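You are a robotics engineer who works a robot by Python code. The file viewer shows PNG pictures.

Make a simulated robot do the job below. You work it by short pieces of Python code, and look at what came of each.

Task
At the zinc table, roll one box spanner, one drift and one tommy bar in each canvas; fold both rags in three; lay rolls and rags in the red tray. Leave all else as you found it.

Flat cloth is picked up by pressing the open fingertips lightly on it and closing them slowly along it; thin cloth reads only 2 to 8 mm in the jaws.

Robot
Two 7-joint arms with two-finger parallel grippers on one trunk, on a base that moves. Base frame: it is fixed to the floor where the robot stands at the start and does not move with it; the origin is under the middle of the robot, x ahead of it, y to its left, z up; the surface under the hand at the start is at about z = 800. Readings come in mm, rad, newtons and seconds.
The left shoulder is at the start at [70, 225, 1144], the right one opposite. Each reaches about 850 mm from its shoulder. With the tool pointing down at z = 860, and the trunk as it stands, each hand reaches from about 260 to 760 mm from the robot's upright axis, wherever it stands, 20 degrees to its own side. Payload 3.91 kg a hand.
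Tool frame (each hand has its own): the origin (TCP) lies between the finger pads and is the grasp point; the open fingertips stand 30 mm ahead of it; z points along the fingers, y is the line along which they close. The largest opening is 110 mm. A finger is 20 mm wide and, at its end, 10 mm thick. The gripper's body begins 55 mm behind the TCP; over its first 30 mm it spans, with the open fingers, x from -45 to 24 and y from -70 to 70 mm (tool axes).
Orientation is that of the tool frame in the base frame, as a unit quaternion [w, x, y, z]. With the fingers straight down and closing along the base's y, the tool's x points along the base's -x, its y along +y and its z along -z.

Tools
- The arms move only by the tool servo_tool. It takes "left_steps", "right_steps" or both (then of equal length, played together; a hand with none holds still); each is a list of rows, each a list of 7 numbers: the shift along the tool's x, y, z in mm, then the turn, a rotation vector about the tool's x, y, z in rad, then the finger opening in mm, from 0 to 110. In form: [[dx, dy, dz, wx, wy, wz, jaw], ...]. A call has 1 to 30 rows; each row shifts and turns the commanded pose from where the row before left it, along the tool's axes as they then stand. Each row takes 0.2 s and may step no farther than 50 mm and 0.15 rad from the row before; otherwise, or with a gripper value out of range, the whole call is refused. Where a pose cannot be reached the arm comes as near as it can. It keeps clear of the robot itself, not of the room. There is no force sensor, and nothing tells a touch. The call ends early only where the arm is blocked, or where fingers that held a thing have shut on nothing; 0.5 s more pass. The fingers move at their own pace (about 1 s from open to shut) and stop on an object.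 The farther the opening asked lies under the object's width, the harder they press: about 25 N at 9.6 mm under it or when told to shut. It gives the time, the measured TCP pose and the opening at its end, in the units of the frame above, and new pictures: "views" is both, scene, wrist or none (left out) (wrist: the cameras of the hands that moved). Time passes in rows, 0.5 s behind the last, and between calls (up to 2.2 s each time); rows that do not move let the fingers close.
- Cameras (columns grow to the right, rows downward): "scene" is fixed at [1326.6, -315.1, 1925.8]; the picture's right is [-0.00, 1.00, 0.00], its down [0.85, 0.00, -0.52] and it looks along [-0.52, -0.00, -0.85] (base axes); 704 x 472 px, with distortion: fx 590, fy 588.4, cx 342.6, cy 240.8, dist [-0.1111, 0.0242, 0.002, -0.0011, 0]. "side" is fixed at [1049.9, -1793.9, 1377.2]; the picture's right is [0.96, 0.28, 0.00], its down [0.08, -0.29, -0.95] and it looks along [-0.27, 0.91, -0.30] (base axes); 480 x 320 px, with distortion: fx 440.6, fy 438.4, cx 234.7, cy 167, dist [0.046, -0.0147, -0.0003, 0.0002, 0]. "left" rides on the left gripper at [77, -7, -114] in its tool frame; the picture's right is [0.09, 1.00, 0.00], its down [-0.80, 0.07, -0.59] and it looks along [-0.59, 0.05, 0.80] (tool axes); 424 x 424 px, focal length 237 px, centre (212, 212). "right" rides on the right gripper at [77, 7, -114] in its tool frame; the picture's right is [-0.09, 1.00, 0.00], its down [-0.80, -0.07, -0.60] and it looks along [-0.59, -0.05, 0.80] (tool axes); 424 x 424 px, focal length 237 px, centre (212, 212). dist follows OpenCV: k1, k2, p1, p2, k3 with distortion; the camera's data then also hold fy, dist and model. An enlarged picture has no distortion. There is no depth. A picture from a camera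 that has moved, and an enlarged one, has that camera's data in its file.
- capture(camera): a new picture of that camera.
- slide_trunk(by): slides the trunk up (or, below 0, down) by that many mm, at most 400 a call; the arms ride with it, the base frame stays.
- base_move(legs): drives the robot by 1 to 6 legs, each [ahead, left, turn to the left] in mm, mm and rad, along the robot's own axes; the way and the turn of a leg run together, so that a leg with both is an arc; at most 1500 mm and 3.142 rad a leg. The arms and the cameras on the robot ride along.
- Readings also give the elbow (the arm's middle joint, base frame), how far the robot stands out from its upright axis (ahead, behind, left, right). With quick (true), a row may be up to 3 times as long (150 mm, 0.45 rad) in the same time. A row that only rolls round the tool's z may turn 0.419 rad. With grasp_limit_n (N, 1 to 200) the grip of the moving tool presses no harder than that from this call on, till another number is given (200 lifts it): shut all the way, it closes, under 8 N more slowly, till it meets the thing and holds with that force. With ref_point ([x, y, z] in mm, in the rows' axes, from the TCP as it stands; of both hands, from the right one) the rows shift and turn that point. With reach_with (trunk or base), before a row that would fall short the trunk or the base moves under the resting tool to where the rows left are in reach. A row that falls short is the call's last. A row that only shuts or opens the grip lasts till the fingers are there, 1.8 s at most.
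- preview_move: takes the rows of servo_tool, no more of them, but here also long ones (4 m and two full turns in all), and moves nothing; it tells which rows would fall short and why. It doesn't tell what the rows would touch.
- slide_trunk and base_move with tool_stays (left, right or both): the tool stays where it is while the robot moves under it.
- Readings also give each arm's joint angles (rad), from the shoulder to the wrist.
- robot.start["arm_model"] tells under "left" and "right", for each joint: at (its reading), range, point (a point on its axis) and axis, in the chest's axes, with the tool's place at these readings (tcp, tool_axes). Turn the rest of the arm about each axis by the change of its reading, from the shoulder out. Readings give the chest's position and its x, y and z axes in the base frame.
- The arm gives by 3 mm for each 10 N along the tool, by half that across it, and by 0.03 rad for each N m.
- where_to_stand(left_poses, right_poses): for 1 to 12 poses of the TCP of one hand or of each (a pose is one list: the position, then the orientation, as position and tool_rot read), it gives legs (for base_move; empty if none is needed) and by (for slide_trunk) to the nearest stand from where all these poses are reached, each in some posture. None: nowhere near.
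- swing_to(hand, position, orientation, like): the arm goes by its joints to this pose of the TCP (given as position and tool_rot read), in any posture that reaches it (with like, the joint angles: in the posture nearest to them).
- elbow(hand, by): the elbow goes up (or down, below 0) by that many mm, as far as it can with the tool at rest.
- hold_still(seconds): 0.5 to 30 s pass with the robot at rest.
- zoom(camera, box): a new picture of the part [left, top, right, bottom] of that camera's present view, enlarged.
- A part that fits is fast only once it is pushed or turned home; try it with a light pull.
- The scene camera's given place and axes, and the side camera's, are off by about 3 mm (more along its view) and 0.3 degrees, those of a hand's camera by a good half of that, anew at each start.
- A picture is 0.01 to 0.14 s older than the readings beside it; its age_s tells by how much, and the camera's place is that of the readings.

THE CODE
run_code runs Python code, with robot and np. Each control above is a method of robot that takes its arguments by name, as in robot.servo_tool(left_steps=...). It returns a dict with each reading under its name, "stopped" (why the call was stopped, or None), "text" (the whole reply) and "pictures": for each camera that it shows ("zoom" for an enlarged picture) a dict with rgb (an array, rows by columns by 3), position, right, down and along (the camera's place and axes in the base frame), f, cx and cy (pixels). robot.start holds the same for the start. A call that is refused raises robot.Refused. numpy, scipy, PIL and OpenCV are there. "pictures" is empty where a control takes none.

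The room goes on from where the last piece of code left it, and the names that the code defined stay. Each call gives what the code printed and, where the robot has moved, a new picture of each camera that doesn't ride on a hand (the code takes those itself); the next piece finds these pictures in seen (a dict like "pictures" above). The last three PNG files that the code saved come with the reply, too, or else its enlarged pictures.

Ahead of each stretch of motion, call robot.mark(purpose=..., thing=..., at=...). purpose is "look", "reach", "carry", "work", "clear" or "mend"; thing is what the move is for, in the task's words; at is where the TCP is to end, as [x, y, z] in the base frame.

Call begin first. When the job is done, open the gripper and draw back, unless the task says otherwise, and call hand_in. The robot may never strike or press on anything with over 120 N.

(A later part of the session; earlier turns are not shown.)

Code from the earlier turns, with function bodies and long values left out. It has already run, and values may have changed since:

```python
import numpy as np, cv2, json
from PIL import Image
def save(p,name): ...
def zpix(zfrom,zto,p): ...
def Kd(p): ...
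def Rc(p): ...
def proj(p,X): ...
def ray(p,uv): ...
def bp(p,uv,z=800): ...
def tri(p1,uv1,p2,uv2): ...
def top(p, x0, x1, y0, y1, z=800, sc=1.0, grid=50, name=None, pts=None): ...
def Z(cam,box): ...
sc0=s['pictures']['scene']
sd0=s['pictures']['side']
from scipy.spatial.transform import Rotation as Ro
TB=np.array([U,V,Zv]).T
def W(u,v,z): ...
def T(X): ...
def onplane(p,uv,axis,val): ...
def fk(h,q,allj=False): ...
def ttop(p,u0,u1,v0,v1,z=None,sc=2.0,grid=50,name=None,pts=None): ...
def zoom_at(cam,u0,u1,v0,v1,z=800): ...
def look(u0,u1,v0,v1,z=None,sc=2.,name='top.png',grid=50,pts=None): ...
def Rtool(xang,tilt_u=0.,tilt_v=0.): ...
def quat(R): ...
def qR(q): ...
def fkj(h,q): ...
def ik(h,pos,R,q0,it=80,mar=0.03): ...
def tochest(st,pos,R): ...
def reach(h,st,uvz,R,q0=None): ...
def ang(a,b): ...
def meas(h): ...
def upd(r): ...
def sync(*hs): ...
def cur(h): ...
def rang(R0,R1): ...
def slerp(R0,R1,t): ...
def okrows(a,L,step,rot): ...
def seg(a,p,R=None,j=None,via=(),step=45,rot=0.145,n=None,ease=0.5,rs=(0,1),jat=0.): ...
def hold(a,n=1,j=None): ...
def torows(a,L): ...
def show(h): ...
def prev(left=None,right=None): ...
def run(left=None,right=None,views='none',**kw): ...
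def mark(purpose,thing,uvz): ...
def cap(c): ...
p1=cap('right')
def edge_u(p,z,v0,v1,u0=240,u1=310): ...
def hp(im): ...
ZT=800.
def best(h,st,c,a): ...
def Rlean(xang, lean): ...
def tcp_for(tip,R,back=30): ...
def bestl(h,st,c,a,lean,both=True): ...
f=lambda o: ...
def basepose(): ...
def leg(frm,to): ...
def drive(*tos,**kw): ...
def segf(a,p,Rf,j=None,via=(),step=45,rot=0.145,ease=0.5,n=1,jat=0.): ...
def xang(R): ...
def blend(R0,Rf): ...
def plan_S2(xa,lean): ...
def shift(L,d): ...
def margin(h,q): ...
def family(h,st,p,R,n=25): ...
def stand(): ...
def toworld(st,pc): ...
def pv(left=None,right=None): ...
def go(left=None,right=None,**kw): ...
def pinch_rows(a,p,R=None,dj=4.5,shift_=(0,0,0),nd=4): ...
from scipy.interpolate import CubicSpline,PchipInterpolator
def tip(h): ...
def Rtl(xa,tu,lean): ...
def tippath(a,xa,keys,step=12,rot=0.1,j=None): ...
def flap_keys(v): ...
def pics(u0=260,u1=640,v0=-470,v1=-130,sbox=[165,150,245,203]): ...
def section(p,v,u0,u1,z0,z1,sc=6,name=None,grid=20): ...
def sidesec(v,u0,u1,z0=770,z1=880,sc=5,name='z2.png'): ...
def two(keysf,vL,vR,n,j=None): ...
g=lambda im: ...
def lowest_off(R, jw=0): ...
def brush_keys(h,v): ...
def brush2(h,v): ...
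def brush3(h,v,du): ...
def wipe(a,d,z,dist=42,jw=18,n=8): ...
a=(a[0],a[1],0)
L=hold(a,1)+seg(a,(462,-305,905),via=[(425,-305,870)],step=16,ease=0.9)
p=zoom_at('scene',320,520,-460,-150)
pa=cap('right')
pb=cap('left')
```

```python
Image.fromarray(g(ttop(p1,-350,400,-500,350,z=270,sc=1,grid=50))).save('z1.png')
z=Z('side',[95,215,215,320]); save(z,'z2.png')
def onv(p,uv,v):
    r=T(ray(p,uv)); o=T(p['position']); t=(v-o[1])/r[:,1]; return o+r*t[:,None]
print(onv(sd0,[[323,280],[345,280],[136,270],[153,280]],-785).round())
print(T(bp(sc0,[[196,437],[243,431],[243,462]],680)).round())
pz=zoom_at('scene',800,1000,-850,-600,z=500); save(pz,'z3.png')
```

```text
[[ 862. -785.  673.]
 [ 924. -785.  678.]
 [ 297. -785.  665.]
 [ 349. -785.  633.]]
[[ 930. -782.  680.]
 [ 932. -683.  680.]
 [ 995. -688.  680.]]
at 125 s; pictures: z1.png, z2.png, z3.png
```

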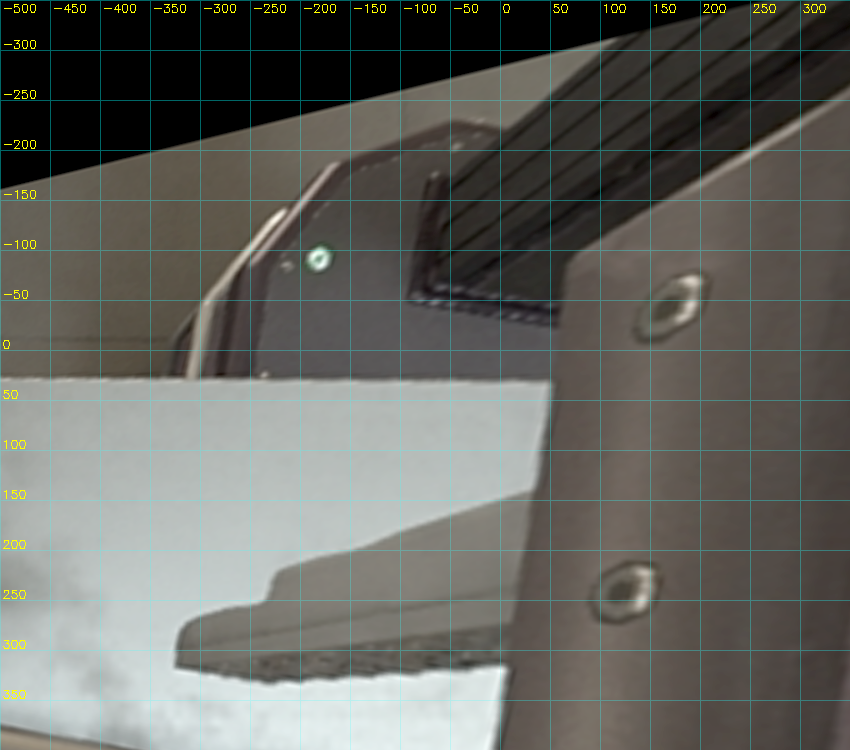

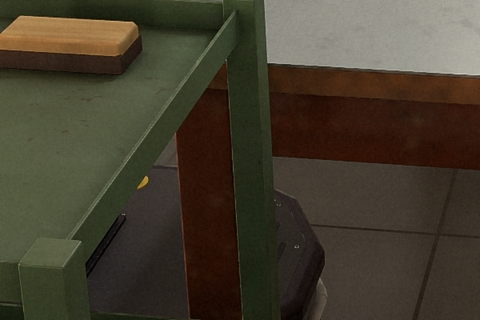

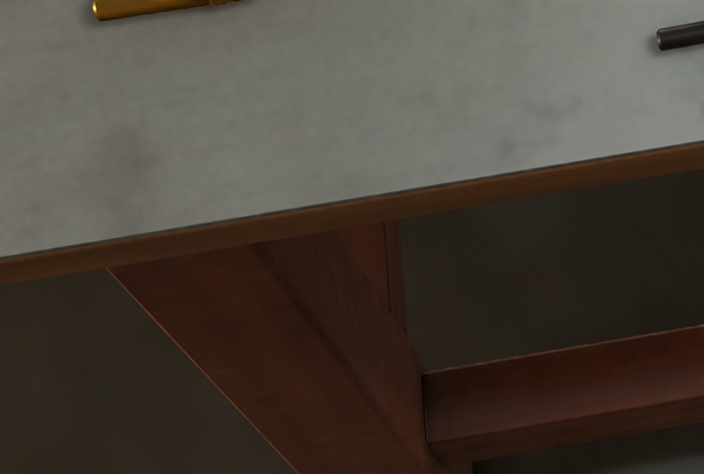

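```python
def stT(st):
    R=Ro.from_rotvec([0,0,np.radians(st[2])]).as_matrix(); return R,np.array([st[0],st[1],st[3]],float)
def remap(q,frm,to):
    R0,t0=stT(frm);R1,t1=stT(to); M=R1@R0.T
    return (M@(q[0]-t0)+t1, TB@M@TB.T@q[1], q[2])
def pv_at(st,left=None,right=None):
    s0=stand(); f_=lambda L:[remap(q,st,s0) for q in L] if L else None
    return pv(f_(left),f_(right))
def cur_at(h,st): return remap(cur(h),stand(),st)
sync()
D2=(863,-680.5); T2=(910,-467)   # balance points
for st in [(185,-420,-10,71),(185,-420,-10,20),(185,-420,-13,71),(190,-425,-8,0)]:
    for lean in (25,35):
        RL=Rlean(91.3,-lean); pL=tcp_for((T2[0],T2[1],ZT+9*np.sin(np.radians(lean))),RL)
        LL=seg(cur_at('left',st),pL+[-5,20,45],RL,via=[(760,-380,990)]); LL+=seg(LL[-1],pL,step=20)
        print(st,'L',lean,pv_at(st,LL)[:230])
    LR=seg(cur_at('right',st),(D2[0]-5,D2[1],875),Rtool(273.8),via=[(760,-640,960)]); LR+=seg(LR[-1],(D2[0],D2[1],830),step=20)
    print(st,'R',pv_at(st,None,LR)[:230])
```

```text
(185, -420, -10, 71) L 25 left hand would fall short: row 13, 14 (row 13: joint 3 at its end (1 is at the shoulder); short by 12.0 mm and 0.0 rad; the last pose is in reach with the trunk moved by -50.0 mm; with reach_with the robot looks for a place from 
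(185, -420, -10, 71) L 35 left hand would fall short: row 14 (row 14: the arm is stretched; short by 9.0 mm and 0.0 rad; the last pose is in reach with the trunk moved by -50.0 mm; with reach_with the robot looks for a place from which the rows are in reac
(185, -420, -10, 71) R right hand would fall short: row 10, 11, 12, 13, 14 (row 10: joint 3 at its end (1 is at the shoulder); short by 26.0 mm and 0.017 rad; the last pose is in reach with the trunk moved by -100.0 mm; with reach_with the robot looks f
(185, -420, -10, 20) L 25 every row is in reach
(185, -420, -10, 20) L 35 every row is in reach
(185, -420, -10, 20) R right hand would fall short: row 10, 11, 13 (row 10: joint 3 at its end (1 is at the shoulder); short by 22.0 mm and 0.017 rad; the last pose is in reach with the trunk moved by -50.0 mm; with reach_with the robot looks for a plac
(185, -420, -13, 71) L 25 every row is in reach
(185, -420, -13, 71) L 35 every row is in reach
(185, -420, -13, 71) R right hand would fall short: row 9, 10, 11, 12, 13, 14 (row 9: joint 3 at its end (1 is at the shoulder); short by 11.0 mm and 0.017 rad; the last pose is in reach with the trunk moved by -200.0 mm; with reach_with the robot looks
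(190, -425, -8, 0) L 25 every row is in reach
(190, -425, -8, 0) L 35 every row is in reach
(190, -425, -8, 0) R right hand would fall short: row 11, 12, 14 (row 11: joint 3 at its end (1 is at the shoulder); short by 8.0 mm and 0.0 rad; another posture of the arm reaches the last pose; with reach_with the robot looks for a place from which
at 125 s; pictures: scene, side
```

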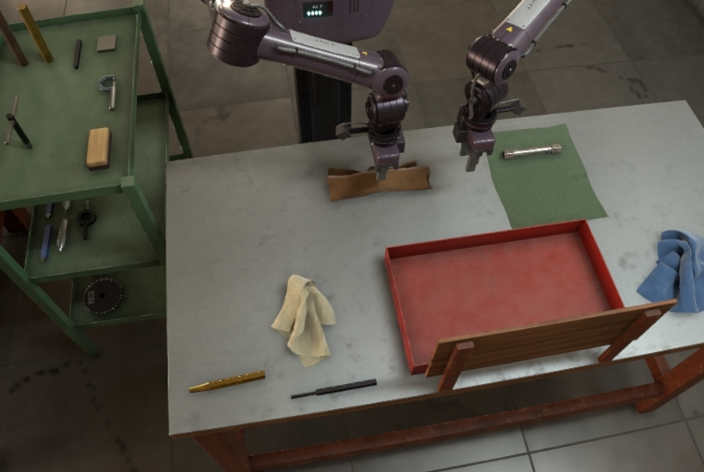

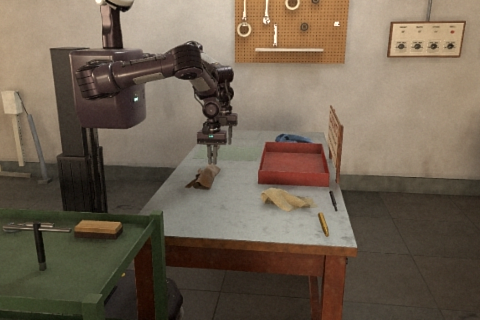

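```python
for st in [(185,-420,-4,71),(185,-420,0,71),(185,-420,3,71),(185,-420,6,71),(190,-425,-7,-30),(190,-425,-6,-10),(190,-425,-5,-30)]:
    LR=seg(cur_at('right',st),(D2[0]-5,D2[1],875),Rtool(273.8),via=[(760,-640,950)]); LR+=seg(LR[-1],(D2[0],D2[1],830),step=20)
    print(st,'R',pv_at(st,None,LR)[:150])
    if st[3]<50:
        lean=35;RL=Rlean(91.3,-lean); pL=tcp_for((T2[0],T2[1],ZT+9*np.sin(np.radians(lean))),RL)
        LL=seg(cur_at('left',st),pL+[-5,20,45],RL,via=[(760,-380,990)]); LL+=seg(LL[-1],pL,step=20)
        print(st,'L',lean,pv_at(st,LL)[:150])
for st in [(185,-420,-14,71),(185,-420,-18,71),(175,-400,-20,71),(175,-420,-24,71)]:
    for lean in (0,15,25):
        RL=Rlean(91.3,-lean); pL=tcp_for((T2[0],T2[1],ZT+9*np.sin(np.radians(lean))),RL)
        LL=seg(cur_at('left',st),pL+[-5,20,45],RL,via=[(760,-380,990)]); LL+=seg(LL[-1],pL,step=20)
        print(st,'L',lean,pv_at(st,LL)[:120])
```

```text
(185, -420, -4, 71) R right hand would fall short: row 12, 13, 14, 15 (row 12: joint 3 at its end (1 is at the shoulder); short by 17.0 mm and 0.017 rad; another posture of
(185, -420, 0, 71) R right hand would fall short: row 15 (row 15: joint 3 at its end (1 is at the shoulder); short by 19.0 mm and 0.0 rad; another posture of the arm reach
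(185, -420, 3, 71) R every row is in reach
(185, -420, 6, 71) R every row is in reach
(190, -425, -7, -30) R right hand would fall short: row 11, 12 (row 11: joint 3 at its end (1 is at the shoulder); short by 5.0 mm and 0.0 rad; another posture of the arm re
(190, -425, -7, -30) L 35 every row is in reach
(190, -425, -6, -10) R right hand would fall short: row 12, 14 (row 12: joint 3 at its end (1 is at the shoulder); short by 19.0 mm and 0.017 rad; another posture of the arm
(190, -425, -6, -10) L 35 every row is in reach
(190, -425, -5, -30) R right hand would fall short: row 12 (row 12: joint 3 at its end (1 is at the shoulder); short by 16.0 mm and 0.017 rad; another posture of the arm rea
(190, -425, -5, -30) L 35 every row is in reach
(185, -420, -14, 71) L 0 left hand would fall short: row 9, 10, 11, 12, 13, 14 (row 9: joint 3 at its end (1 is at the shoulder); short by 16.0 m
(185, -420, -14, 71) L 15 left hand would fall short: row 12, 13 (row 12: joint 3 at its end (1 is at the shoulder); short by 15.0 mm and 0.0 rad;
(185, -420, -14, 71) L 25 every row is in reach
(185, -420, -18, 71) L 0 left hand would fall short: row 9, 10, 11, 12, 13 (row 9: joint 3 at its end (1 is at the shoulder); short by 19.0 mm an
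(185, -420, -18, 71) L 15 every row is in reach
(185, -420, -18, 71) L 25 every row is in reach
(175, -400, -20, 71) L 0 left hand would fall short: row 8, 9, 10, 11, 12, 13 (row 8: joint 3 at its end (1 is at the shoulder); short by 5.0 mm 
(175, -400, -20, 71) L 15 every row is in reach
(175, -400, -20, 71) L 25 every row is in reach
(175, -420, -24, 71) L 0 left hand would fall short: row 9, 10, 11, 12 (row 9: joint 3 at its end (1 is at the shoulder); short by 10.0 mm and 0.
(175, -420, -24, 71) L 15 every row is in reach
(175, -420, -24, 71) L 25 every row is in reach
at 125 s; pictures: scene, side
```

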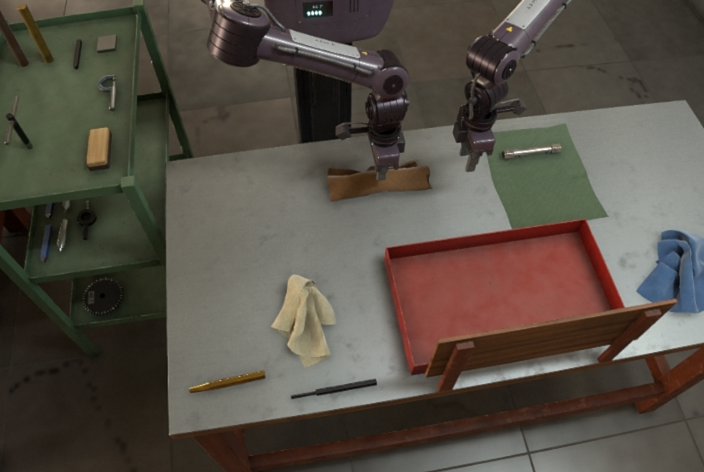

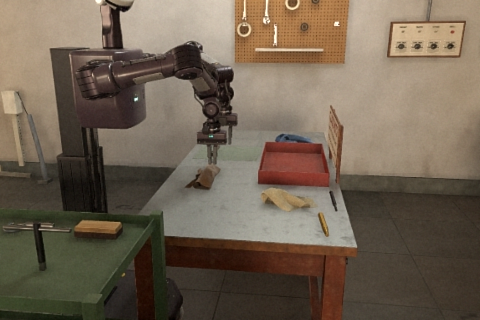

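```python
def far_plan(st):
    a=cur_at('right',st)
    L=seg(a,(D2[0],D2[1],875),Rtool(273.8),via=[(760,-600,950)]); L+=seg(L[-1],(D2[0],D2[1],830),step=20)
    L+=seg(L[-1],(428,90,833),Rtool(270),via=[(860,-680,1000),(520,-350,930),(428,90,980)])
    L2=seg(L[-1],(T2[0],T2[1],830),Rtool(271),via=[(428,90,980),(560,-300,930),(905,-467,1000)])
    return L,L2
for st in [(150,-290,45,71),(160,-300,40,71),(150,-270,40,71),(140,-300,50,71)]:
    L,L2=far_plan(st); print(st,cur_at('right',st)[0].round(),cur_at('left',st)[0].round()); print('  ',pv_at(st,None,L)[:200]); print('  ',pv_at(st,None,L+L2)[:200])
```

```text
(150, -290, 45, 71) [387.  36. 897.] [264. 187. 929.]
   right hand would fall short: row 8, 9, 10, 11, 12, 13, 14, 15, 16, 17, 18, 19, 20, 21, 22, 23 (row 8: joint 3, 5 at its end (1 is at the shoulder); short by 88.0 mm and 0.07 rad; another posture of th
   right hand would fall short: row 6, 7, 8, 9, 10, 11, 12, 13, 14, 15, 16, 27, 28 (row 6: joint 3, 5 at its end (1 is at the shoulder); short by 131.0 mm and 0.087 rad; another posture of the arm reache
(160, -300, 40, 71) [425.   4. 897.] [315. 165. 929.]
   right hand would fall short: row 8, 9, 10, 11, 12, 13, 14, 15, 16, 17, 18, 19, 20, 21, 22 (row 8: joint 3, 5 at its end (1 is at the shoulder); short by 89.0 mm and 0.07 rad; another posture of the ar
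   right hand would fall short: row 6, 7, 8, 9, 10, 11, 12, 13, 14, 15, 16 (row 6: joint 3, 5 at its end (1 is at the shoulder); short by 89.0 mm and 0.07 rad; another posture of the arm reaches the last
(150, -270, 40, 71) [415.  34. 897.] [305. 195. 929.]
   right hand would fall short: row 8, 9, 10, 11, 12, 13, 14, 15, 16, 17, 18, 19, 20, 21, 22, 23 (row 8: joint 5 at its end (1 is at the shoulder); short by 87.0 mm and 0.035 rad; another posture of the 
   right hand would fall short: row 6, 7, 8, 9, 10, 11, 12, 13, 14, 15, 16 (row 6: joint 5 at its end (1 is at the shoulder); short by 87.0 mm and 0.035 rad; another posture of the arm reaches the last p
(140, -300, 50, 71) [348.  45. 897.] [212. 185. 929.]
   right hand would fall short: row 7, 8, 9, 10, 11, 12, 13, 14, 15, 16, 17, 18, 19, 20, 21, 22, 23 (row 7: joint 5 at its end (1 is at the shoulder); short by 31.0 mm and 0.017 rad; another posture of t
   right hand would fall short: row 5, 6, 7, 8, 9, 10, 11, 12, 13, 14, 15, 16, 17, 27, 28, 29, 30 (row 5: joint 5 at its end (1 is at the shoulder); short by 30.0 mm and 0.017 rad; another posture of the
at 125 s; pictures: scene, side
```

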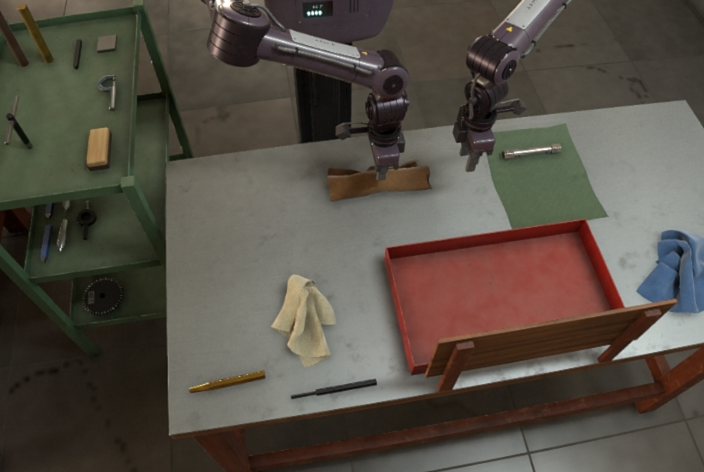

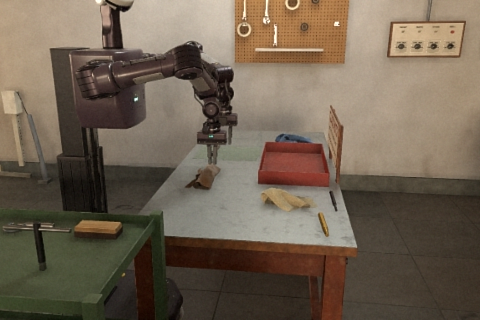

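```python
def through(a,pts,R=None,j=None,step=45,rot=0.145,ease=0.6,rs=(0,1),jat=0.,n=1):
    P=np.array([a[0]]+[np.array(p,float) for p in pts]); d=np.r_[0,np.cumsum(np.linalg.norm(np.diff(P,axis=0),axis=1))]
    B=PchipInterpolator(d/d[-1],P)(np.linspace(0,1,300)); d=np.r_[0,np.cumsum(np.linalg.norm(np.diff(B,axis=0),axis=1))]; d/=d[-1]
    R=a[1] if R is None else R; j=a[2] if j is None else j; N=n
    while True:
        x=np.arange(1,N+1)/N; e=(1-ease)*x+ease*(x*x*(3-2*x))
        L=[(np.array([np.interp(ei,d,B[:,i]) for i in range(3)]),slerp(a[1],R,np.clip((xi-rs[0])/(rs[1]-rs[0]),0,1)),j if xi>jat else a[2]) for ei,xi in zip(e,x)]
        if okrows(a,L,step,rot): return L
        N+=1
def far_plan(st):
    a=cur_at('right',st)
    L=through(a,[(640,-170,912),(790,-430,912),(D2[0],D2[1],875),(D2[0],D2[1],830)],Rtool(273.8))
    L1=through(L[-1],[(858,-670,880),(790,-430,915),(640,-150,915),(470,55,900),(428,90,860),(428,90,833)],Rtool(270))
    L2=through(L1[-1],[(428,90,860),(470,55,900),(640,-150,915),(830,-400,912),(T2[0],T2[1],875),(T2[0],T2[1],830)],Rtool(271))
    return L,L1,L2
for st in [(180,-260,25,71),(180,-270,30,71),(170,-270,35,71),(185,-240,22,71),(180,-290,32,71)]:
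    L,L1,L2=far_plan(st); print(st,cur_at('right',st)[0].round(),cur_at('left',st)[0].round(),len(L),len(L1),len(L2)); print('  ',pv_at(st,None,L)[:200]); print('  ',pv_at(st,None,L+L1)[:200]); print('  ',pv_at(st,None,L[:3]+L2[3:])[:200])
```

```text
(180, -260, 25, 71) [514. -35. 897.] [450. 149. 929.] 24 29 25
   every row is in reach
   right hand would fall short: row 28, 29, 30 (row 28: the arm would meet the other arm; short by 10.0 mm and 0.0 rad; no clear posture reaches the last pose from here; it does with the base 71.0 mm ahe
   right hand would fall short: row 4 (row 4: the arm would meet the other arm; short by 8.0 mm and 0.017 rad; another posture of the arm reaches the last pose; with reach_with the robot looks for a plac
(180, -270, 30, 71) [494. -17. 897.] [413. 161. 929.] 24 29 25
   every row is in reach
   right hand would fall short: row 29, 30 (row 29: the arm would meet the robot's body; short by 23.0 mm and 0.0 rad; no clear posture reaches the last pose from here; it does with the base 71.0 mm ahea
   every row is in reach
(170, -270, 35, 71) [460.   9. 897.] [365. 180. 929.] 26 29 25
   every row is in reach
   every row is in reach
   every row is in reach
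(185, -240, 22, 71) [531. -33. 897.] [476. 154. 929.] 23 29 25
   every row is in reach
   right hand would fall short: row 28, 29, 30 (row 28: the arm would meet the robot's body; short by 10.0 mm and 0.0 rad; no clear posture reaches the last pose from here; it does with the base 71.0 mm 
   right hand would fall short: row 4 (row 4: the arm would meet the robot's body; short by 4.0 mm and 0.0 rad; another posture of the arm reaches the last pose; with reach_with the robot looks for a pla
(180, -290, 32, 71) [485. -26. 897.] [398. 149. 929.] 24 29 25
   every row is in reach
   right hand would fall short: row 29, 30 (row 29: the arm would meet the robot's body; short by 25.0 mm and 0.0 rad; no clear posture reaches the last pose from here; it does with the base 71.0 mm ahea
   every row is in reach
at 125 s; pictures: scene, side
```

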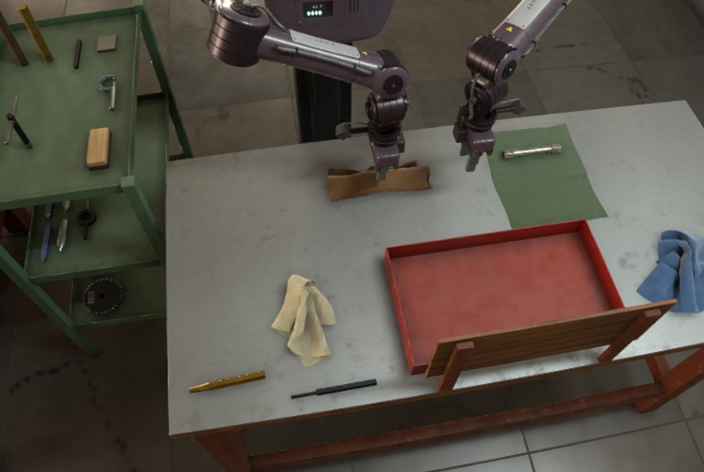

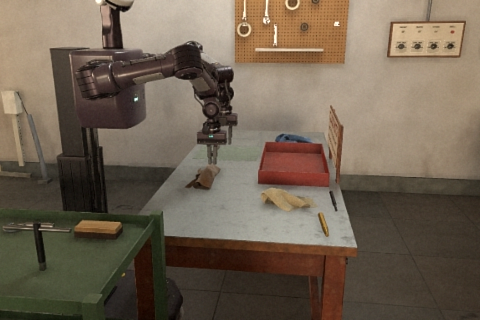

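```python
print('column front edges', onplane(sd0,[[134,200],[131,170]],1,70).round(), onplane(sd0,[[113,200]],1,-70).round())
def deep_plan(st):
    aR=cur_at('right',st); aL=cur_at('left',st)
    LR=through(aR,[(760,-560,915),(D2[0],D2[1],875),(D2[0],D2[1],830)],Rtool(273.8),40)
    LL=through(aL,[(820,-380,920),(T2[0],T2[1],875),(T2[0],T2[1],830)],Rtool(91.3),36,n=len(LR))
    return LL,LR
for st in [(235,-415,-8,71),(245,-415,-8,71),(245,-415,-11,71),(250,-420,-6,71),(255,-415,-9,71)]:
    LL,LR=deep_plan(st); print(st,len(LL),len(LR),pv_at(st,LL,LR)[:420])
```

```text
column front edges [[-33.  70. 540.]
 [-38.  70. 701.]] [[-64. -70. 590.]]
(235, -415, -8, 71) 12 12 left hand would fall short: row 9, 10, 11 (row 9: joint 3 at its end (1 is at the shoulder); short by 4.0 mm and 0.0 rad; the last pose is in reach with the trunk moved by -50.0 mm; with reach_with the robot looks for a place from which the rows are in reach)
(245, -415, -8, 71) 12 12 left hand would fall short: row 10, 11 (row 10: joint 3 at its end (1 is at the shoulder); short by 23.0 mm and 0.017 rad; the last pose is in reach with the trunk moved by -50.0 mm; with reach_with the robot looks for a place from which the rows are in reach)
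(245, -415, -11, 71) 12 12 left hand would fall short: row 10, 11, 12 (row 10: joint 3 at its end (1 is at the shoulder); short by 7.0 mm and 0.0 rad; another posture of the arm reaches the last pose; with reach_with the robot looks for a place from which the rows are in reach)
(250, -420, -6, 71) 12 12 left hand would fall short: row 10, 11 (row 10: joint 3 at its end (1 is at the shoulder); short by 24.0 mm and 0.0 rad; the last pose is in reach with the trunk moved by -100.0 mm; with reach_with the robot looks for a place from which the rows are in reach)
(255, -415, -9, 71) 12 12 left hand would fall short: row 10, 11 (row 10: joint 3 at its end (1 is at the shoulder); short by 6.0 mm and 0.0 rad; another posture of the arm reaches the last pose; with reach_with the robot looks for a place from which the rows are in reach)
at 125 s; pictures: scene, side
```

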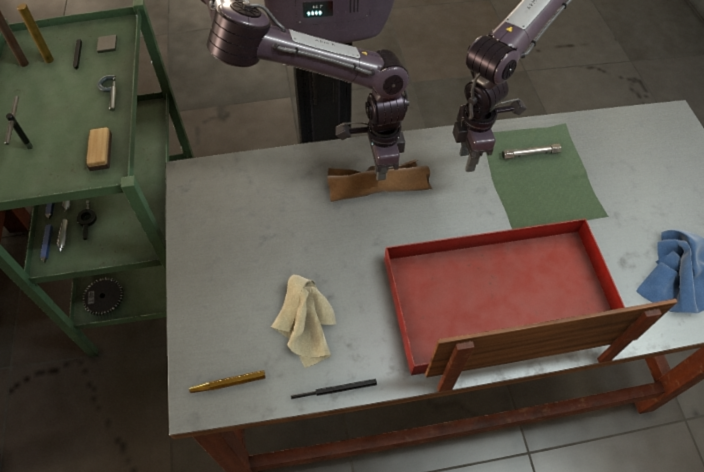

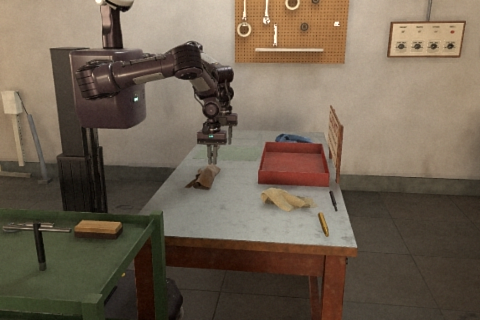

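```python
def deep_plan(st,lean=0):
    aR=cur_at('right',st); aL=cur_at('left',st)
    LR=through(aR,[(770,-590,915),(D2[0],D2[1],875),(D2[0],D2[1],830)],Rtool(273.8),40)
    RL=Rlean(91.3,-lean); pL=tcp_for((T2[0],T2[1],ZT+8*np.sin(np.radians(lean))),RL)
    LL=through(aL,[(830,-390,915),pL+[0,0,45],pL],RL,36,n=len(LR))
    return LL,LR
for st in [(250,-415,-13,71),(250,-415,-16,71),(255,-415,-19,71),(245,-420,-15,71)]:
  for lean in (0,7):
    LL,LR=deep_plan(st,lean); print(st,lean,len(LL),len(LR),pv_at(st,LL,LR)[:320])
```

```text
(250, -415, -13, 71) 0 11 11 every row is in reach
(250, -415, -13, 71) 7 11 11 every row is in reach
(250, -415, -16, 71) 0 11 11 right hand would fall short: row 9, 10, 11 (row 9: joint 3 at its end (1 is at the shoulder); short by 6.0 mm and 0.0 rad; another posture of the arm reaches the last pose; with reach_with the robot looks for a place from which the rows are in reach)
(250, -415, -16, 71) 7 11 11 right hand would fall short: row 9, 10, 11 (row 9: joint 3 at its end (1 is at the shoulder); short by 6.0 mm and 0.0 rad; another posture of the arm reaches the last pose; with reach_with the robot looks for a place from which the rows are in reach)
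(255, -415, -19, 71) 0 10 10 right hand would fall short: row 8, 9 (row 8: joint 3 at its end (1 is at the shoulder); short by 14.0 mm and 0.017 rad; another posture of the arm reaches the last pose; with reach_with the robot looks for a place from which the rows are in reach)
(255, -415, -19, 71) 7 10 10 right hand would fall short: row 8, 9 (row 8: joint 3 at its end (1 is at the shoulder); short by 14.0 mm and 0.017 rad; another posture of the arm reaches the last pose; with reach_with the robot looks for a place from which the rows are in reach)
(245, -420, -15, 71) 0 11 11 right hand would fall short: row 9, 10, 11 (row 9: joint 3 at its end (1 is at the shoulder); short by 7.0 mm and 0.0 rad; another posture of the arm reaches the last pose; with reach_with the robot looks for a place from which the rows are in reach)
(245, -420, -15, 71) 7 11 11 right hand would fall short: row 9, 10, 11 (row 9: joint 3 at its end (1 is at the shoulder); short by 7.0 mm and 0.0 rad; another posture of the arm reaches the last pose; with reach_with the robot looks for a place from which the rows are in reach)
at 125 s; pictures: scene, side
```

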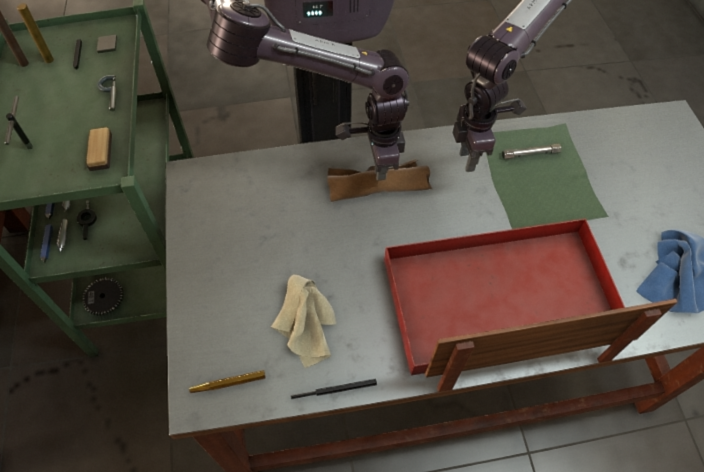

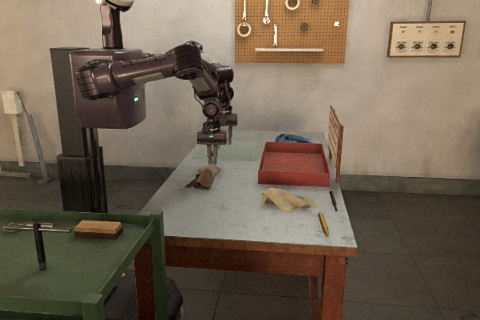

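```python
mark('reach','drift and tommy bar',(D2[0],D2[1],830))
r=drive((255,-415,-12.3))
aR=cur('right'); aL=cur('left')
LR=through(aR,[(800,-610,910),(D2[0],D2[1],872)],Rtool(273.8),40)
LL=through(aL,[(850,-410,912),(T2[0],T2[1],872)],Rtool(91.3),36,n=len(LR))
print(pv(LL+seg(LL[-1],(T2[0],T2[1],830),step=20),LR+seg(LR[-1],(D2[0],D2[1],830),step=20)))
go(LL,LR,grasp_limit_n=200)
pa=cap('right');pb=cap('left')
ttop(pa,800,930,-800,-560,z=808,sc=4,name='z1.png');ttop(pb,850,970,-600,-360,z=806,sc=4,name='z2.png');
```

```text
base (np.float64(256.6), np.float64(-415.6), np.float64(-12.66)) None
left uvz [ 720.3 -255.3  929.1] err [0. 0. 0.] rerr 0.000 w 35.8 q [ 1.95  1.01 -2.1   2.05 -1.3   0.08  1.  ]
right uvz [ 659.7 -441.1  896.7] err [0. 0. 0.] rerr 0.000 w 0.0 q [ 1.81 -0.03 -1.99  1.66 -1.13  0.2   1.68]
every row is in reach
left uvz [ 912.1 -469.3  872.7] err [ 2.1 -2.3  0.7] rerr 0.002 w 35.8 q [ 1.56 -0.12 -2.26  0.45 -1.21  0.6   0.94]
right uvz [ 862.3 -680.7  873. ] err [-0.7 -0.2  1. ] rerr 0.002 w 40.0 q [ 1.62  0.01 -2.27  0.64 -1.14  0.57  0.46]
at 131 s; pictures: scene, side, z1.png, z2.png
```

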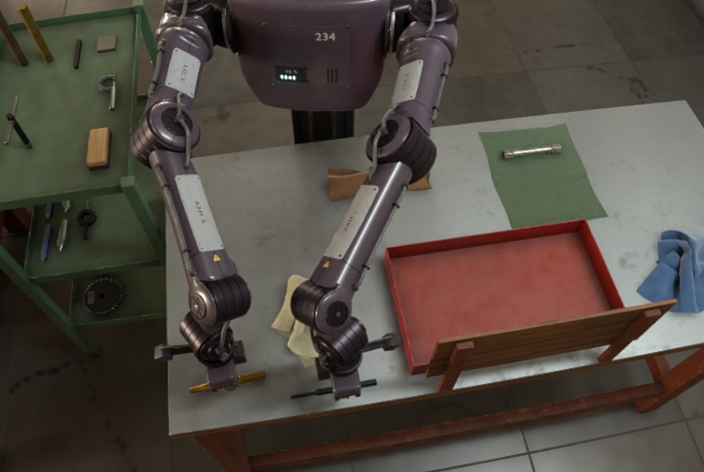

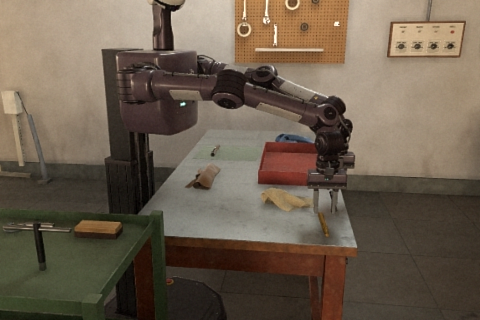

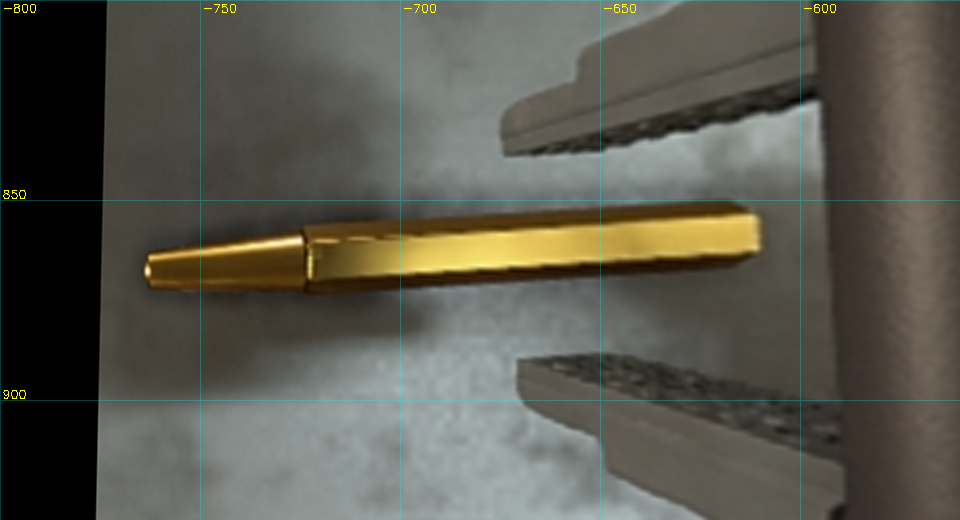

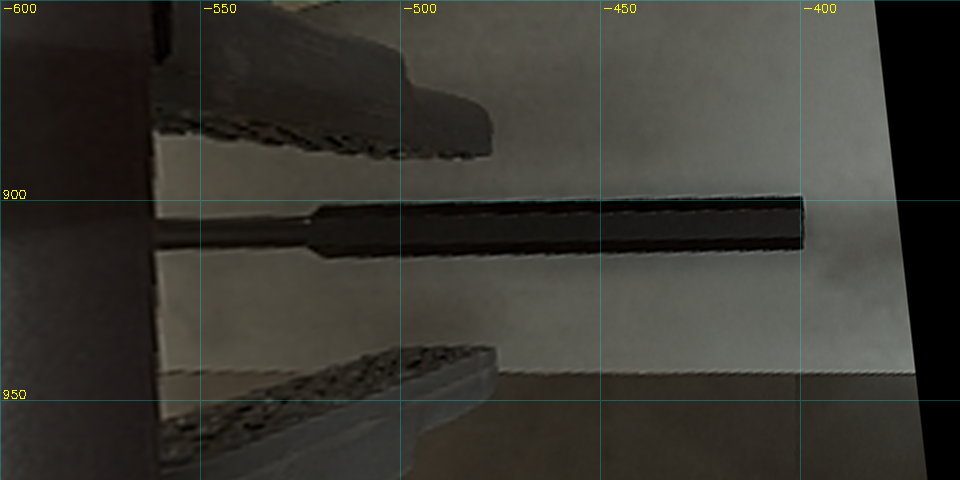

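```python
sync()
LR=seg(cur('right'),(862.5,-679.4,829.5),Rtool(273.8),step=16,ease=0.9,n=4); LL=seg(cur('left'),(908,-470.5,829.5),Rtool(91.2),step=16,ease=0.9,n=4)
LR+=hold(LR[-1],1)+hold(LR[-1],2,0); LL+=hold(LL[-1],1)+hold(LL[-1],2,0)
go(LL,LR)
mark('carry','drift and tommy bar',(426,106,833))
aR=cur('right');aL=cur('left')
LR=seg(aR,aR[0]+[0,0,14],step=7,ease=0); LL=seg(aL,aL[0]+[0,0,14],step=7,ease=0)
LR+=through(LR[-1],[(850,-676,880),(790,-655,910),(675,-612,912)],Rtool(257.5),step=32,n=9); LL+=through(LL[-1],[(895,-465,880),(835,-435,910),(724,-387,912)],Rtool(77.5),step=32,n=len(LR)-2)
go(LL,LR)
```

```text
left uvz [ 908.2 -470.7  829.7] err [ 0.2 -0.2  0.2] rerr 0.002 w 13.0 q [ 1.45 -0.18 -2.37  0.34 -1.12  0.66  0.97]
right uvz [ 862.8 -679.7  830.5] err [ 0.3 -0.3  1. ] rerr 0.004 w 17.8 q [ 1.51 -0.05 -2.32  0.52 -1.08  0.59  0.45]
left uvz [ 721.1 -383.8  912.5] err [-2.9  3.2  0.5] rerr 0.006 w 13.0 q [ 1.81  0.6  -1.99  1.88 -1.24  0.1   1.26]
right uvz [ 674.5 -611.2  911.2] err [-0.5  0.8 -0.8] rerr 0.006 w 17.8 q [ 1.8   0.48 -1.98  1.82 -1.23  0.12  1.31]
at 137 s; pictures: scene, side
```

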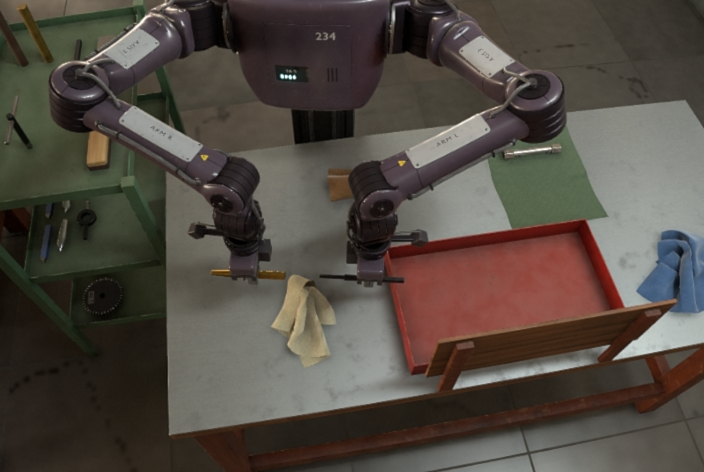

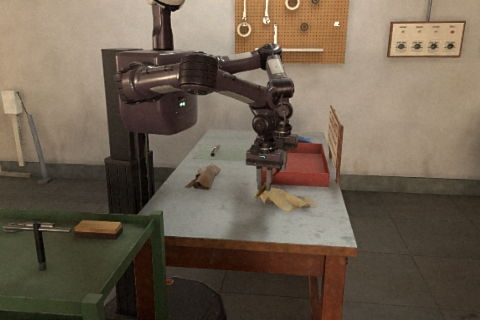

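```python
def kpath(a,keys,N,j=None,ease=0.5):
    """keys: (u,v,z fingertip centre, tilt_u, tilt_v, xang); first key is the start"""
    K=np.array(keys,float); d=np.r_[0,np.cumsum(np.linalg.norm(np.diff(K*[1,1,1,0.8,0.8,0.5],axis=0),axis=1))]; f=PchipInterpolator(d/d[-1],K)
    while True:
        x=np.arange(1,N+1)/N; e=(1-ease)*x+ease*x*x*(3-2*x); L=[]
        for k in f(e):
            R=Rtool(k[5],k[3],k[4]); L.append((tcp_for(k[:3],R),R,a[2] if j is None else j))
        if okrows(a,L,48,0.148) or N>60: return L
        N+=1
def kpose(k,j): R=Rtool(k[5],k[3],k[4]); return (tcp_for(k[:3],R),R,j)
sync()
for st in [(-30,98,0,71),(-60,98,0,71),(-90,98,0,71)]:
  for t0,t1 in ((35,-60),(25,-70)):
    o={}
    for h,v,sg in (('left',180,-1),('right',16,1)):
        a=cur_at(h,st); k0=(322,v,805,t0,0,180)
        L=seg(a,*kpose(k0,30))
        L2=kpath(L[-1],[k0,(345,v,850,t0-15,0,180),(390,v,872,-15,3*sg,180),(430,v,858,-45,6*sg,180),(452,v,830,t1,8*sg,180)],14)
        o[h]=L[2::3]+L2
    print(st,t0,t1,pv_at(st,o['left'],o['right'])[:400])
  o={h:seg(cur_at(h,st),(590,v,830),Rtool(xa)) for h,v,xa in (('left',174,90),('right',22,270))}
  print('  tail',pv_at(st,o['left'],o['right'])[:300])
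```

```text
(-30, 98, 0, 71) 35 -60 left hand would fall short: row 4, 5, 6, 7, 8, 9, 10, 11, 12, 18, 19, 20, 21, 22, 23, 24 (row 4: joint 5, 7 at its end (1 is at the shoulder); short by 10.0 mm and 0.14 rad; no clear posture reaches the last pose from here; it does with the base 100.0 mm ahead and 0.0 to the left; it does with the tool turned by [-0.035, -0.524, 0.07] rad about the base axes; with reach_with the robot looks for a 
(-30, 98, 0, 71) 25 -70 left hand would fall short: row 4, 5, 6, 7, 8, 9, 10, 17, 18, 19, 20, 21, 22 (row 4: joint 5, 7 at its end (1 is at the shoulder); short by 10.0 mm and 0.14 rad; no clear posture reaches the last pose from here; it does with the base 100.0 mm ahead and 0.0 to the left and the trunk moved by -150.0; with reach_with the robot looks for a place from which the rows are in reach)
right hand would fall 
  tail every row is in reach
(-60, 98, 0, 71) 35 -60 left hand would fall short: row 5, 13, 14, 15, 16, 17, 18, 19, 20, 21, 22, 23, 24 (row 5: joint 5, 7 at its end (1 is at the shoulder); short by 8.0 mm and 0.017 rad; no clear posture reaches the last pose from here; it does with the base 100.0 mm ahead and 0.0 to the left; it does with the tool turned by [-0.035, -0.524, 0.07] rad about the base axes; with reach_with the robot looks for a place f
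(-60, 98, 0, 71) 25 -70 left hand would fall short: row 5, 6, 7, 8, 9, 16, 17, 18, 19, 20, 21, 22 (row 5: joint 5, 7 at its end (1 is at the shoulder); short by 6.0 mm and 0.035 rad; no clear posture reaches the last pose from here; it does with the base 100.0 mm ahead and 0.0 to the left and the trunk moved by -150.0; with reach_with the robot looks for a place from which the rows are in reach)
right hand would fall sho
  tail left hand would fall short: row 7 (row 7: the arm would meet the other arm; short by 21.0 mm and 0.0 rad; another posture of the arm reaches the last pose; with reach_with the robot looks for a place from which the rows are in reach)
(-90, 98, 0, 71) 35 -60 left hand would fall short: row 17, 18, 19, 20, 21, 22, 23, 24 (row 17: the arm would meet the other arm; short by 6.0 mm and 0.052 rad; no clear posture reaches the last pose from here; it does with the base 100.0 mm ahead and 0.0 to the left and the trunk moved by -150.0; with reach_with the robot looks for a place from which the rows are in reach)
right hand would fall short: row 18, 19, 20, 21
(-90, 98, 0, 71) 25 -70 left hand would fall short: row 16, 17, 18, 19, 20, 21, 22 (row 16: the arm would meet the other arm; short by 13.0 mm and 0.122 rad; no clear posture reaches the last pose from here; it does with the base 200.0 mm ahead and 0.0 to the left; with reach_with the robot looks for a place from which the rows are in reach)
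right hand would fall short: row 16, 17, 18, 19, 20, 21, 22 (row 16: joint 3 at 
  tail left hand would fall short: row 7, 8 (row 7: the arm would meet the other arm; short by 21.0 mm and 0.0 rad; another posture of the arm reaches the last pose; with reach_with the robot looks for a place from which the rows are in reach)
right hand would fall short: row 6, 7 (row 6: joint 3 at its en
at 137 s; pictures: scene, side
```

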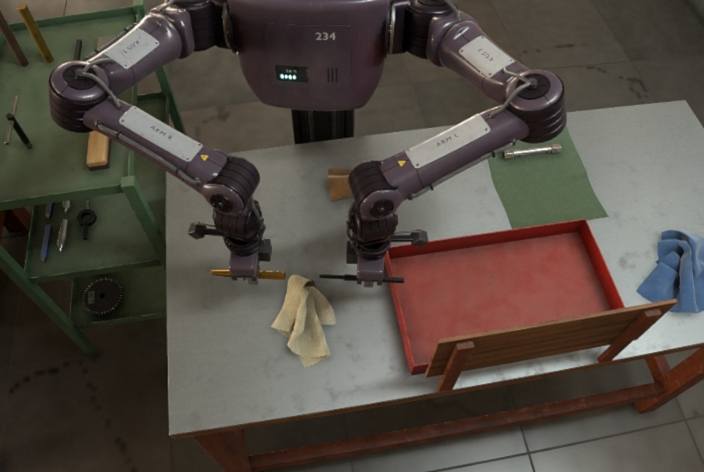

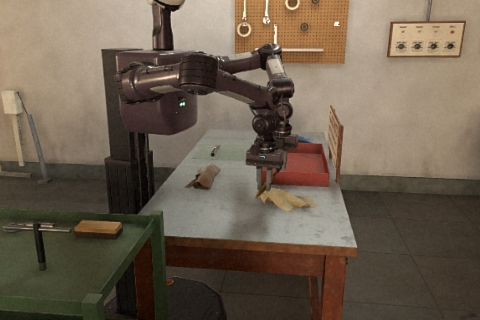

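```python
mark('carry','drift and tommy bar',(427,106,833))
r=drive((35,98,0))
aR=cur('right'); aL=cur('left')
LR=seg(aR,(428,106.5,860),Rtool(270),via=[(430,106,905)],step=28,ease=0.9); LL=seg(aL,(470,290,905),Rtool(90),n=len(LR))
go(LL,LR)
p2=cap('right'); Image.fromarray(g(ttop(p2,290,480,-40,200,z=ZT+13,sc=4))).save('z1.png')
```

```text
base (np.float64(33.8), np.float64(88.3), np.float64(-0.06)) None
left uvz [482.  222.7 911.6] err [0. 0. 0.] rerr 0.000 w 13.0 q [ 1.81  0.59 -1.99  1.88 -1.24  0.1   1.26]
right uvz [486.4  -9.6 910.7] err [0. 0. 0.] rerr 0.000 w 17.8 q [ 1.8   0.49 -1.98  1.82 -1.23  0.12  1.32]
left uvz [469.8 291.2 904.6] err [-0.2  1.2 -0.4] rerr 0.003 w 13.0 q [ 1.83  0.81 -2.04  1.96 -1.24  0.05  1.13]
right uvz [427.7 107.4 860.2] err [-0.3  0.9  0.2] rerr 0.007 w 17.8 q [ 1.66  0.14 -1.95  1.75 -1.2   0.01  1.59]
at 143 s; pictures: scene, side, z1.png
```

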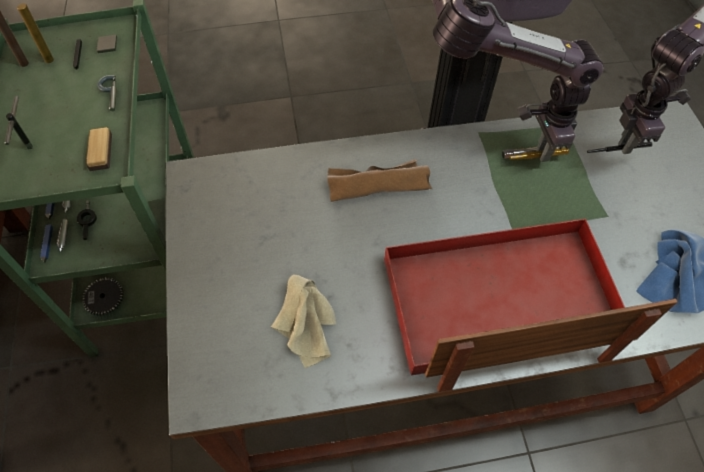

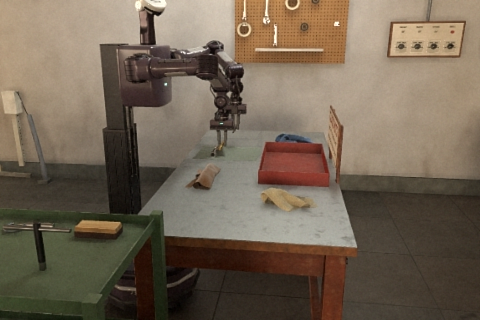

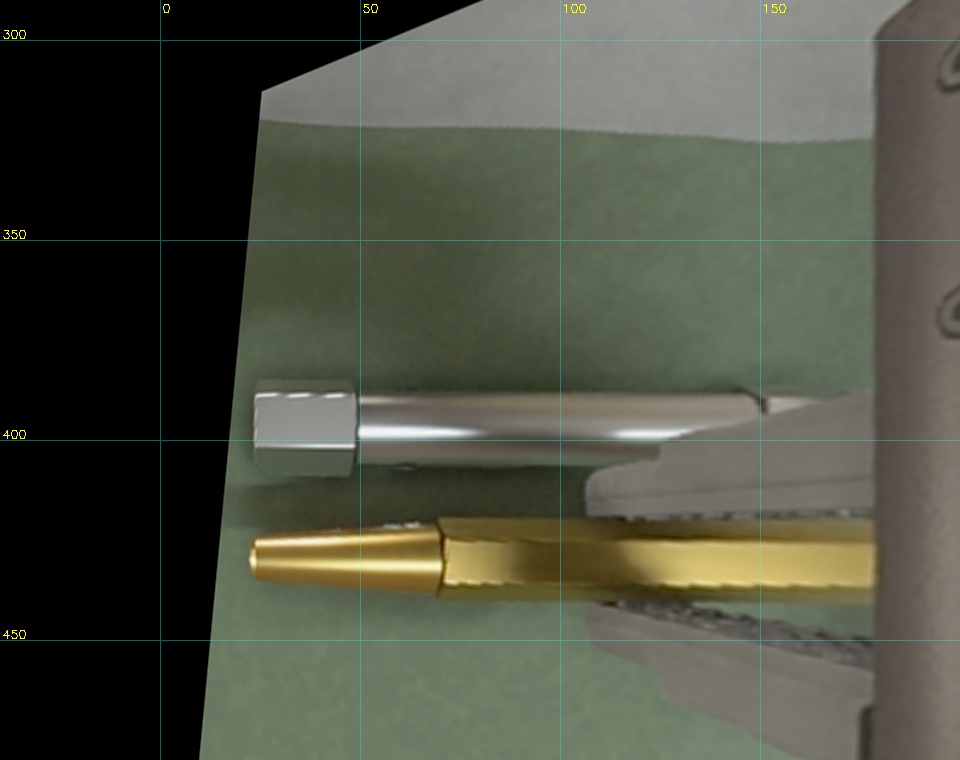

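```python
sync(); a=cur('right')
L=seg(a,(429,106.5,833),step=14,ease=0.9,n=3); L+=hold(L[-1],1)
go(right=L)
mark('clear','drift',(340,-40,880))
go(right=hold(cur('right'),2,23.5))
a=cur('right'); sync('left'); aL=cur('left')
LR=seg(a,a[0]+[0,0,28],step=16,ease=0); LR+=seg(LR[-1],(335,-45,880),j=28,via=[(425,90,900)],jat=0.3)
LL=hold(aL,3)+seg(aL,(460,112,852),via=[(462,130,905)],step=34,ease=0.9)
LL+=seg(LL[-1],(459,112,833.3),step=10,ease=0.9); LL+=seg(LL[-1],(450,112,833.3),n=3)+hold(LL[-1],0)
mark('carry','tommy bar',(450,112,833))
go(LL,LR)
pb=cap('left'); Image.fromarray(g(ttop(pb,340,500,0,230,z=ZT+10,sc=4))).save('z1.png')
```

```text
right uvz [429.8 106.5 833.4] err [ 0.8 -0.   0.4] rerr 0.000 w 17.8 q [ 1.6   0.13 -1.99  1.7  -1.16 -0.03  1.56]
right uvz [429.3 107.  833.3] err [0.3 0.5 0.3] rerr 0.002 w 23.8 q [ 1.6   0.13 -1.99  1.7  -1.16 -0.03  1.56]
left uvz [449.7 110.8 834. ] err [-0.3 -1.2  0.7] rerr 0.002 w 12.9 q [ 1.59  0.24 -2.    1.7  -1.15 -0.04  1.46]
right uvz [336.2 -45.1 879.9] err [ 1.2 -0.1 -0.1] rerr 0.000 w 27.8 q [ 1.74  0.68 -2.06  2.34 -1.2  -0.17  1.59]
at 149 s; pictures: scene, side, z1.png
```

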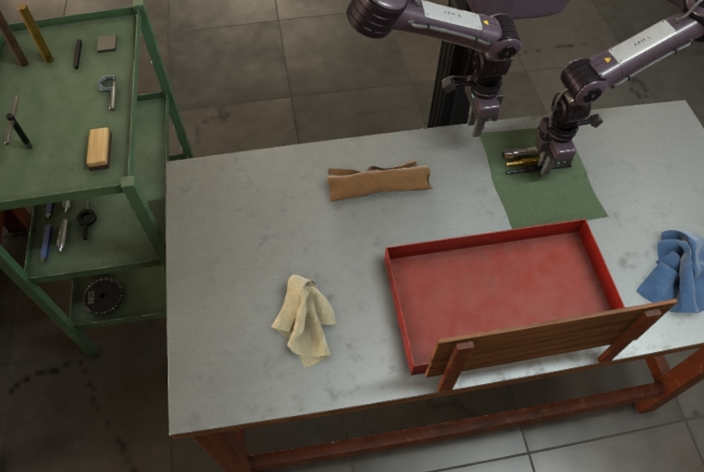

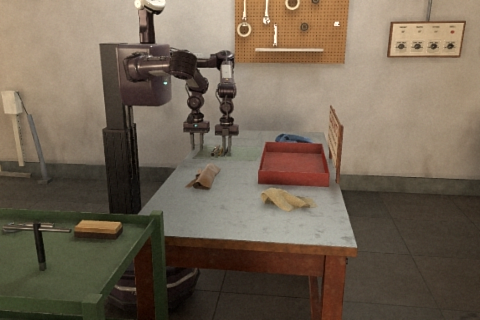

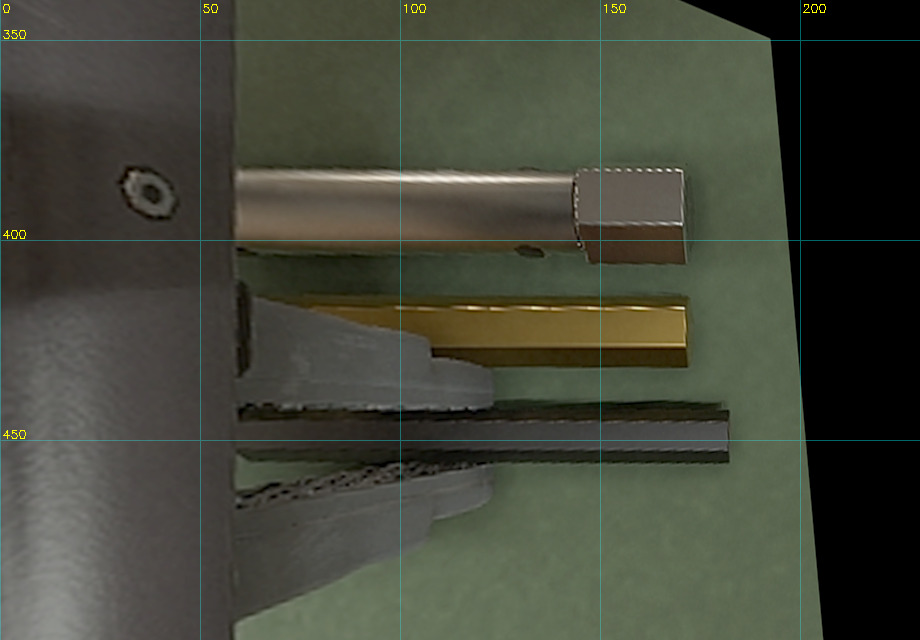

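```python
a=cur('left')
L=seg(a,a[0]+[-4,0,0],n=2); L+=hold(L[-1],2,19)
go(L)
mark('reach','green canvas',(332,98,830))
sync(); aL=cur('left'); aR=cur('right')
LL=seg(aL,aL[0]+[0,0,26],step=14,ease=0); LL+=seg(LL[-1],(334,174,856),j=28,via=[(440,125,900),(334,174,895)],jat=0.3,step=35)
LR=hold(aR,len(LL)-4)+seg(aR,(332,22,856),n=4)
go(LL,LR)
pa=cap('right');pb=cap('left')
a_=ttop(pa,270,480,-60,260,z=801,sc=3);b_=ttop(pb,270,480,-60,260,z=801,sc=3)
Image.fromarray(g(np.vstack([a_,b_]))).save('z1.png')
p=zoom_at('scene',280,500,-60,250); Image.fromarray(g(ttop(p,280,500,-60,250,z=806,sc=3))).save('z2.png')
```

```text
left uvz [444.8 111.5 834.3] err [-1.2 -0.5  1. ] rerr 0.004 w 18.9 q [ 1.59  0.24 -1.99  1.72 -1.16 -0.04  1.47]
left uvz [334.3 175.2 855.5] err [ 0.3  1.2 -0.5] rerr 0.000 w 27.9 q [ 1.63  0.47 -2.01  2.22 -1.21 -0.2   1.7 ]
right uvz [331.2  22.3 856.2] err [-0.8  0.3  0.2] rerr 0.002 w 27.8 q [ 1.64  0.41 -2.    2.21 -1.21 -0.19  1.75]
at 153 s; pictures: scene, side, z1.png, z2.png
```

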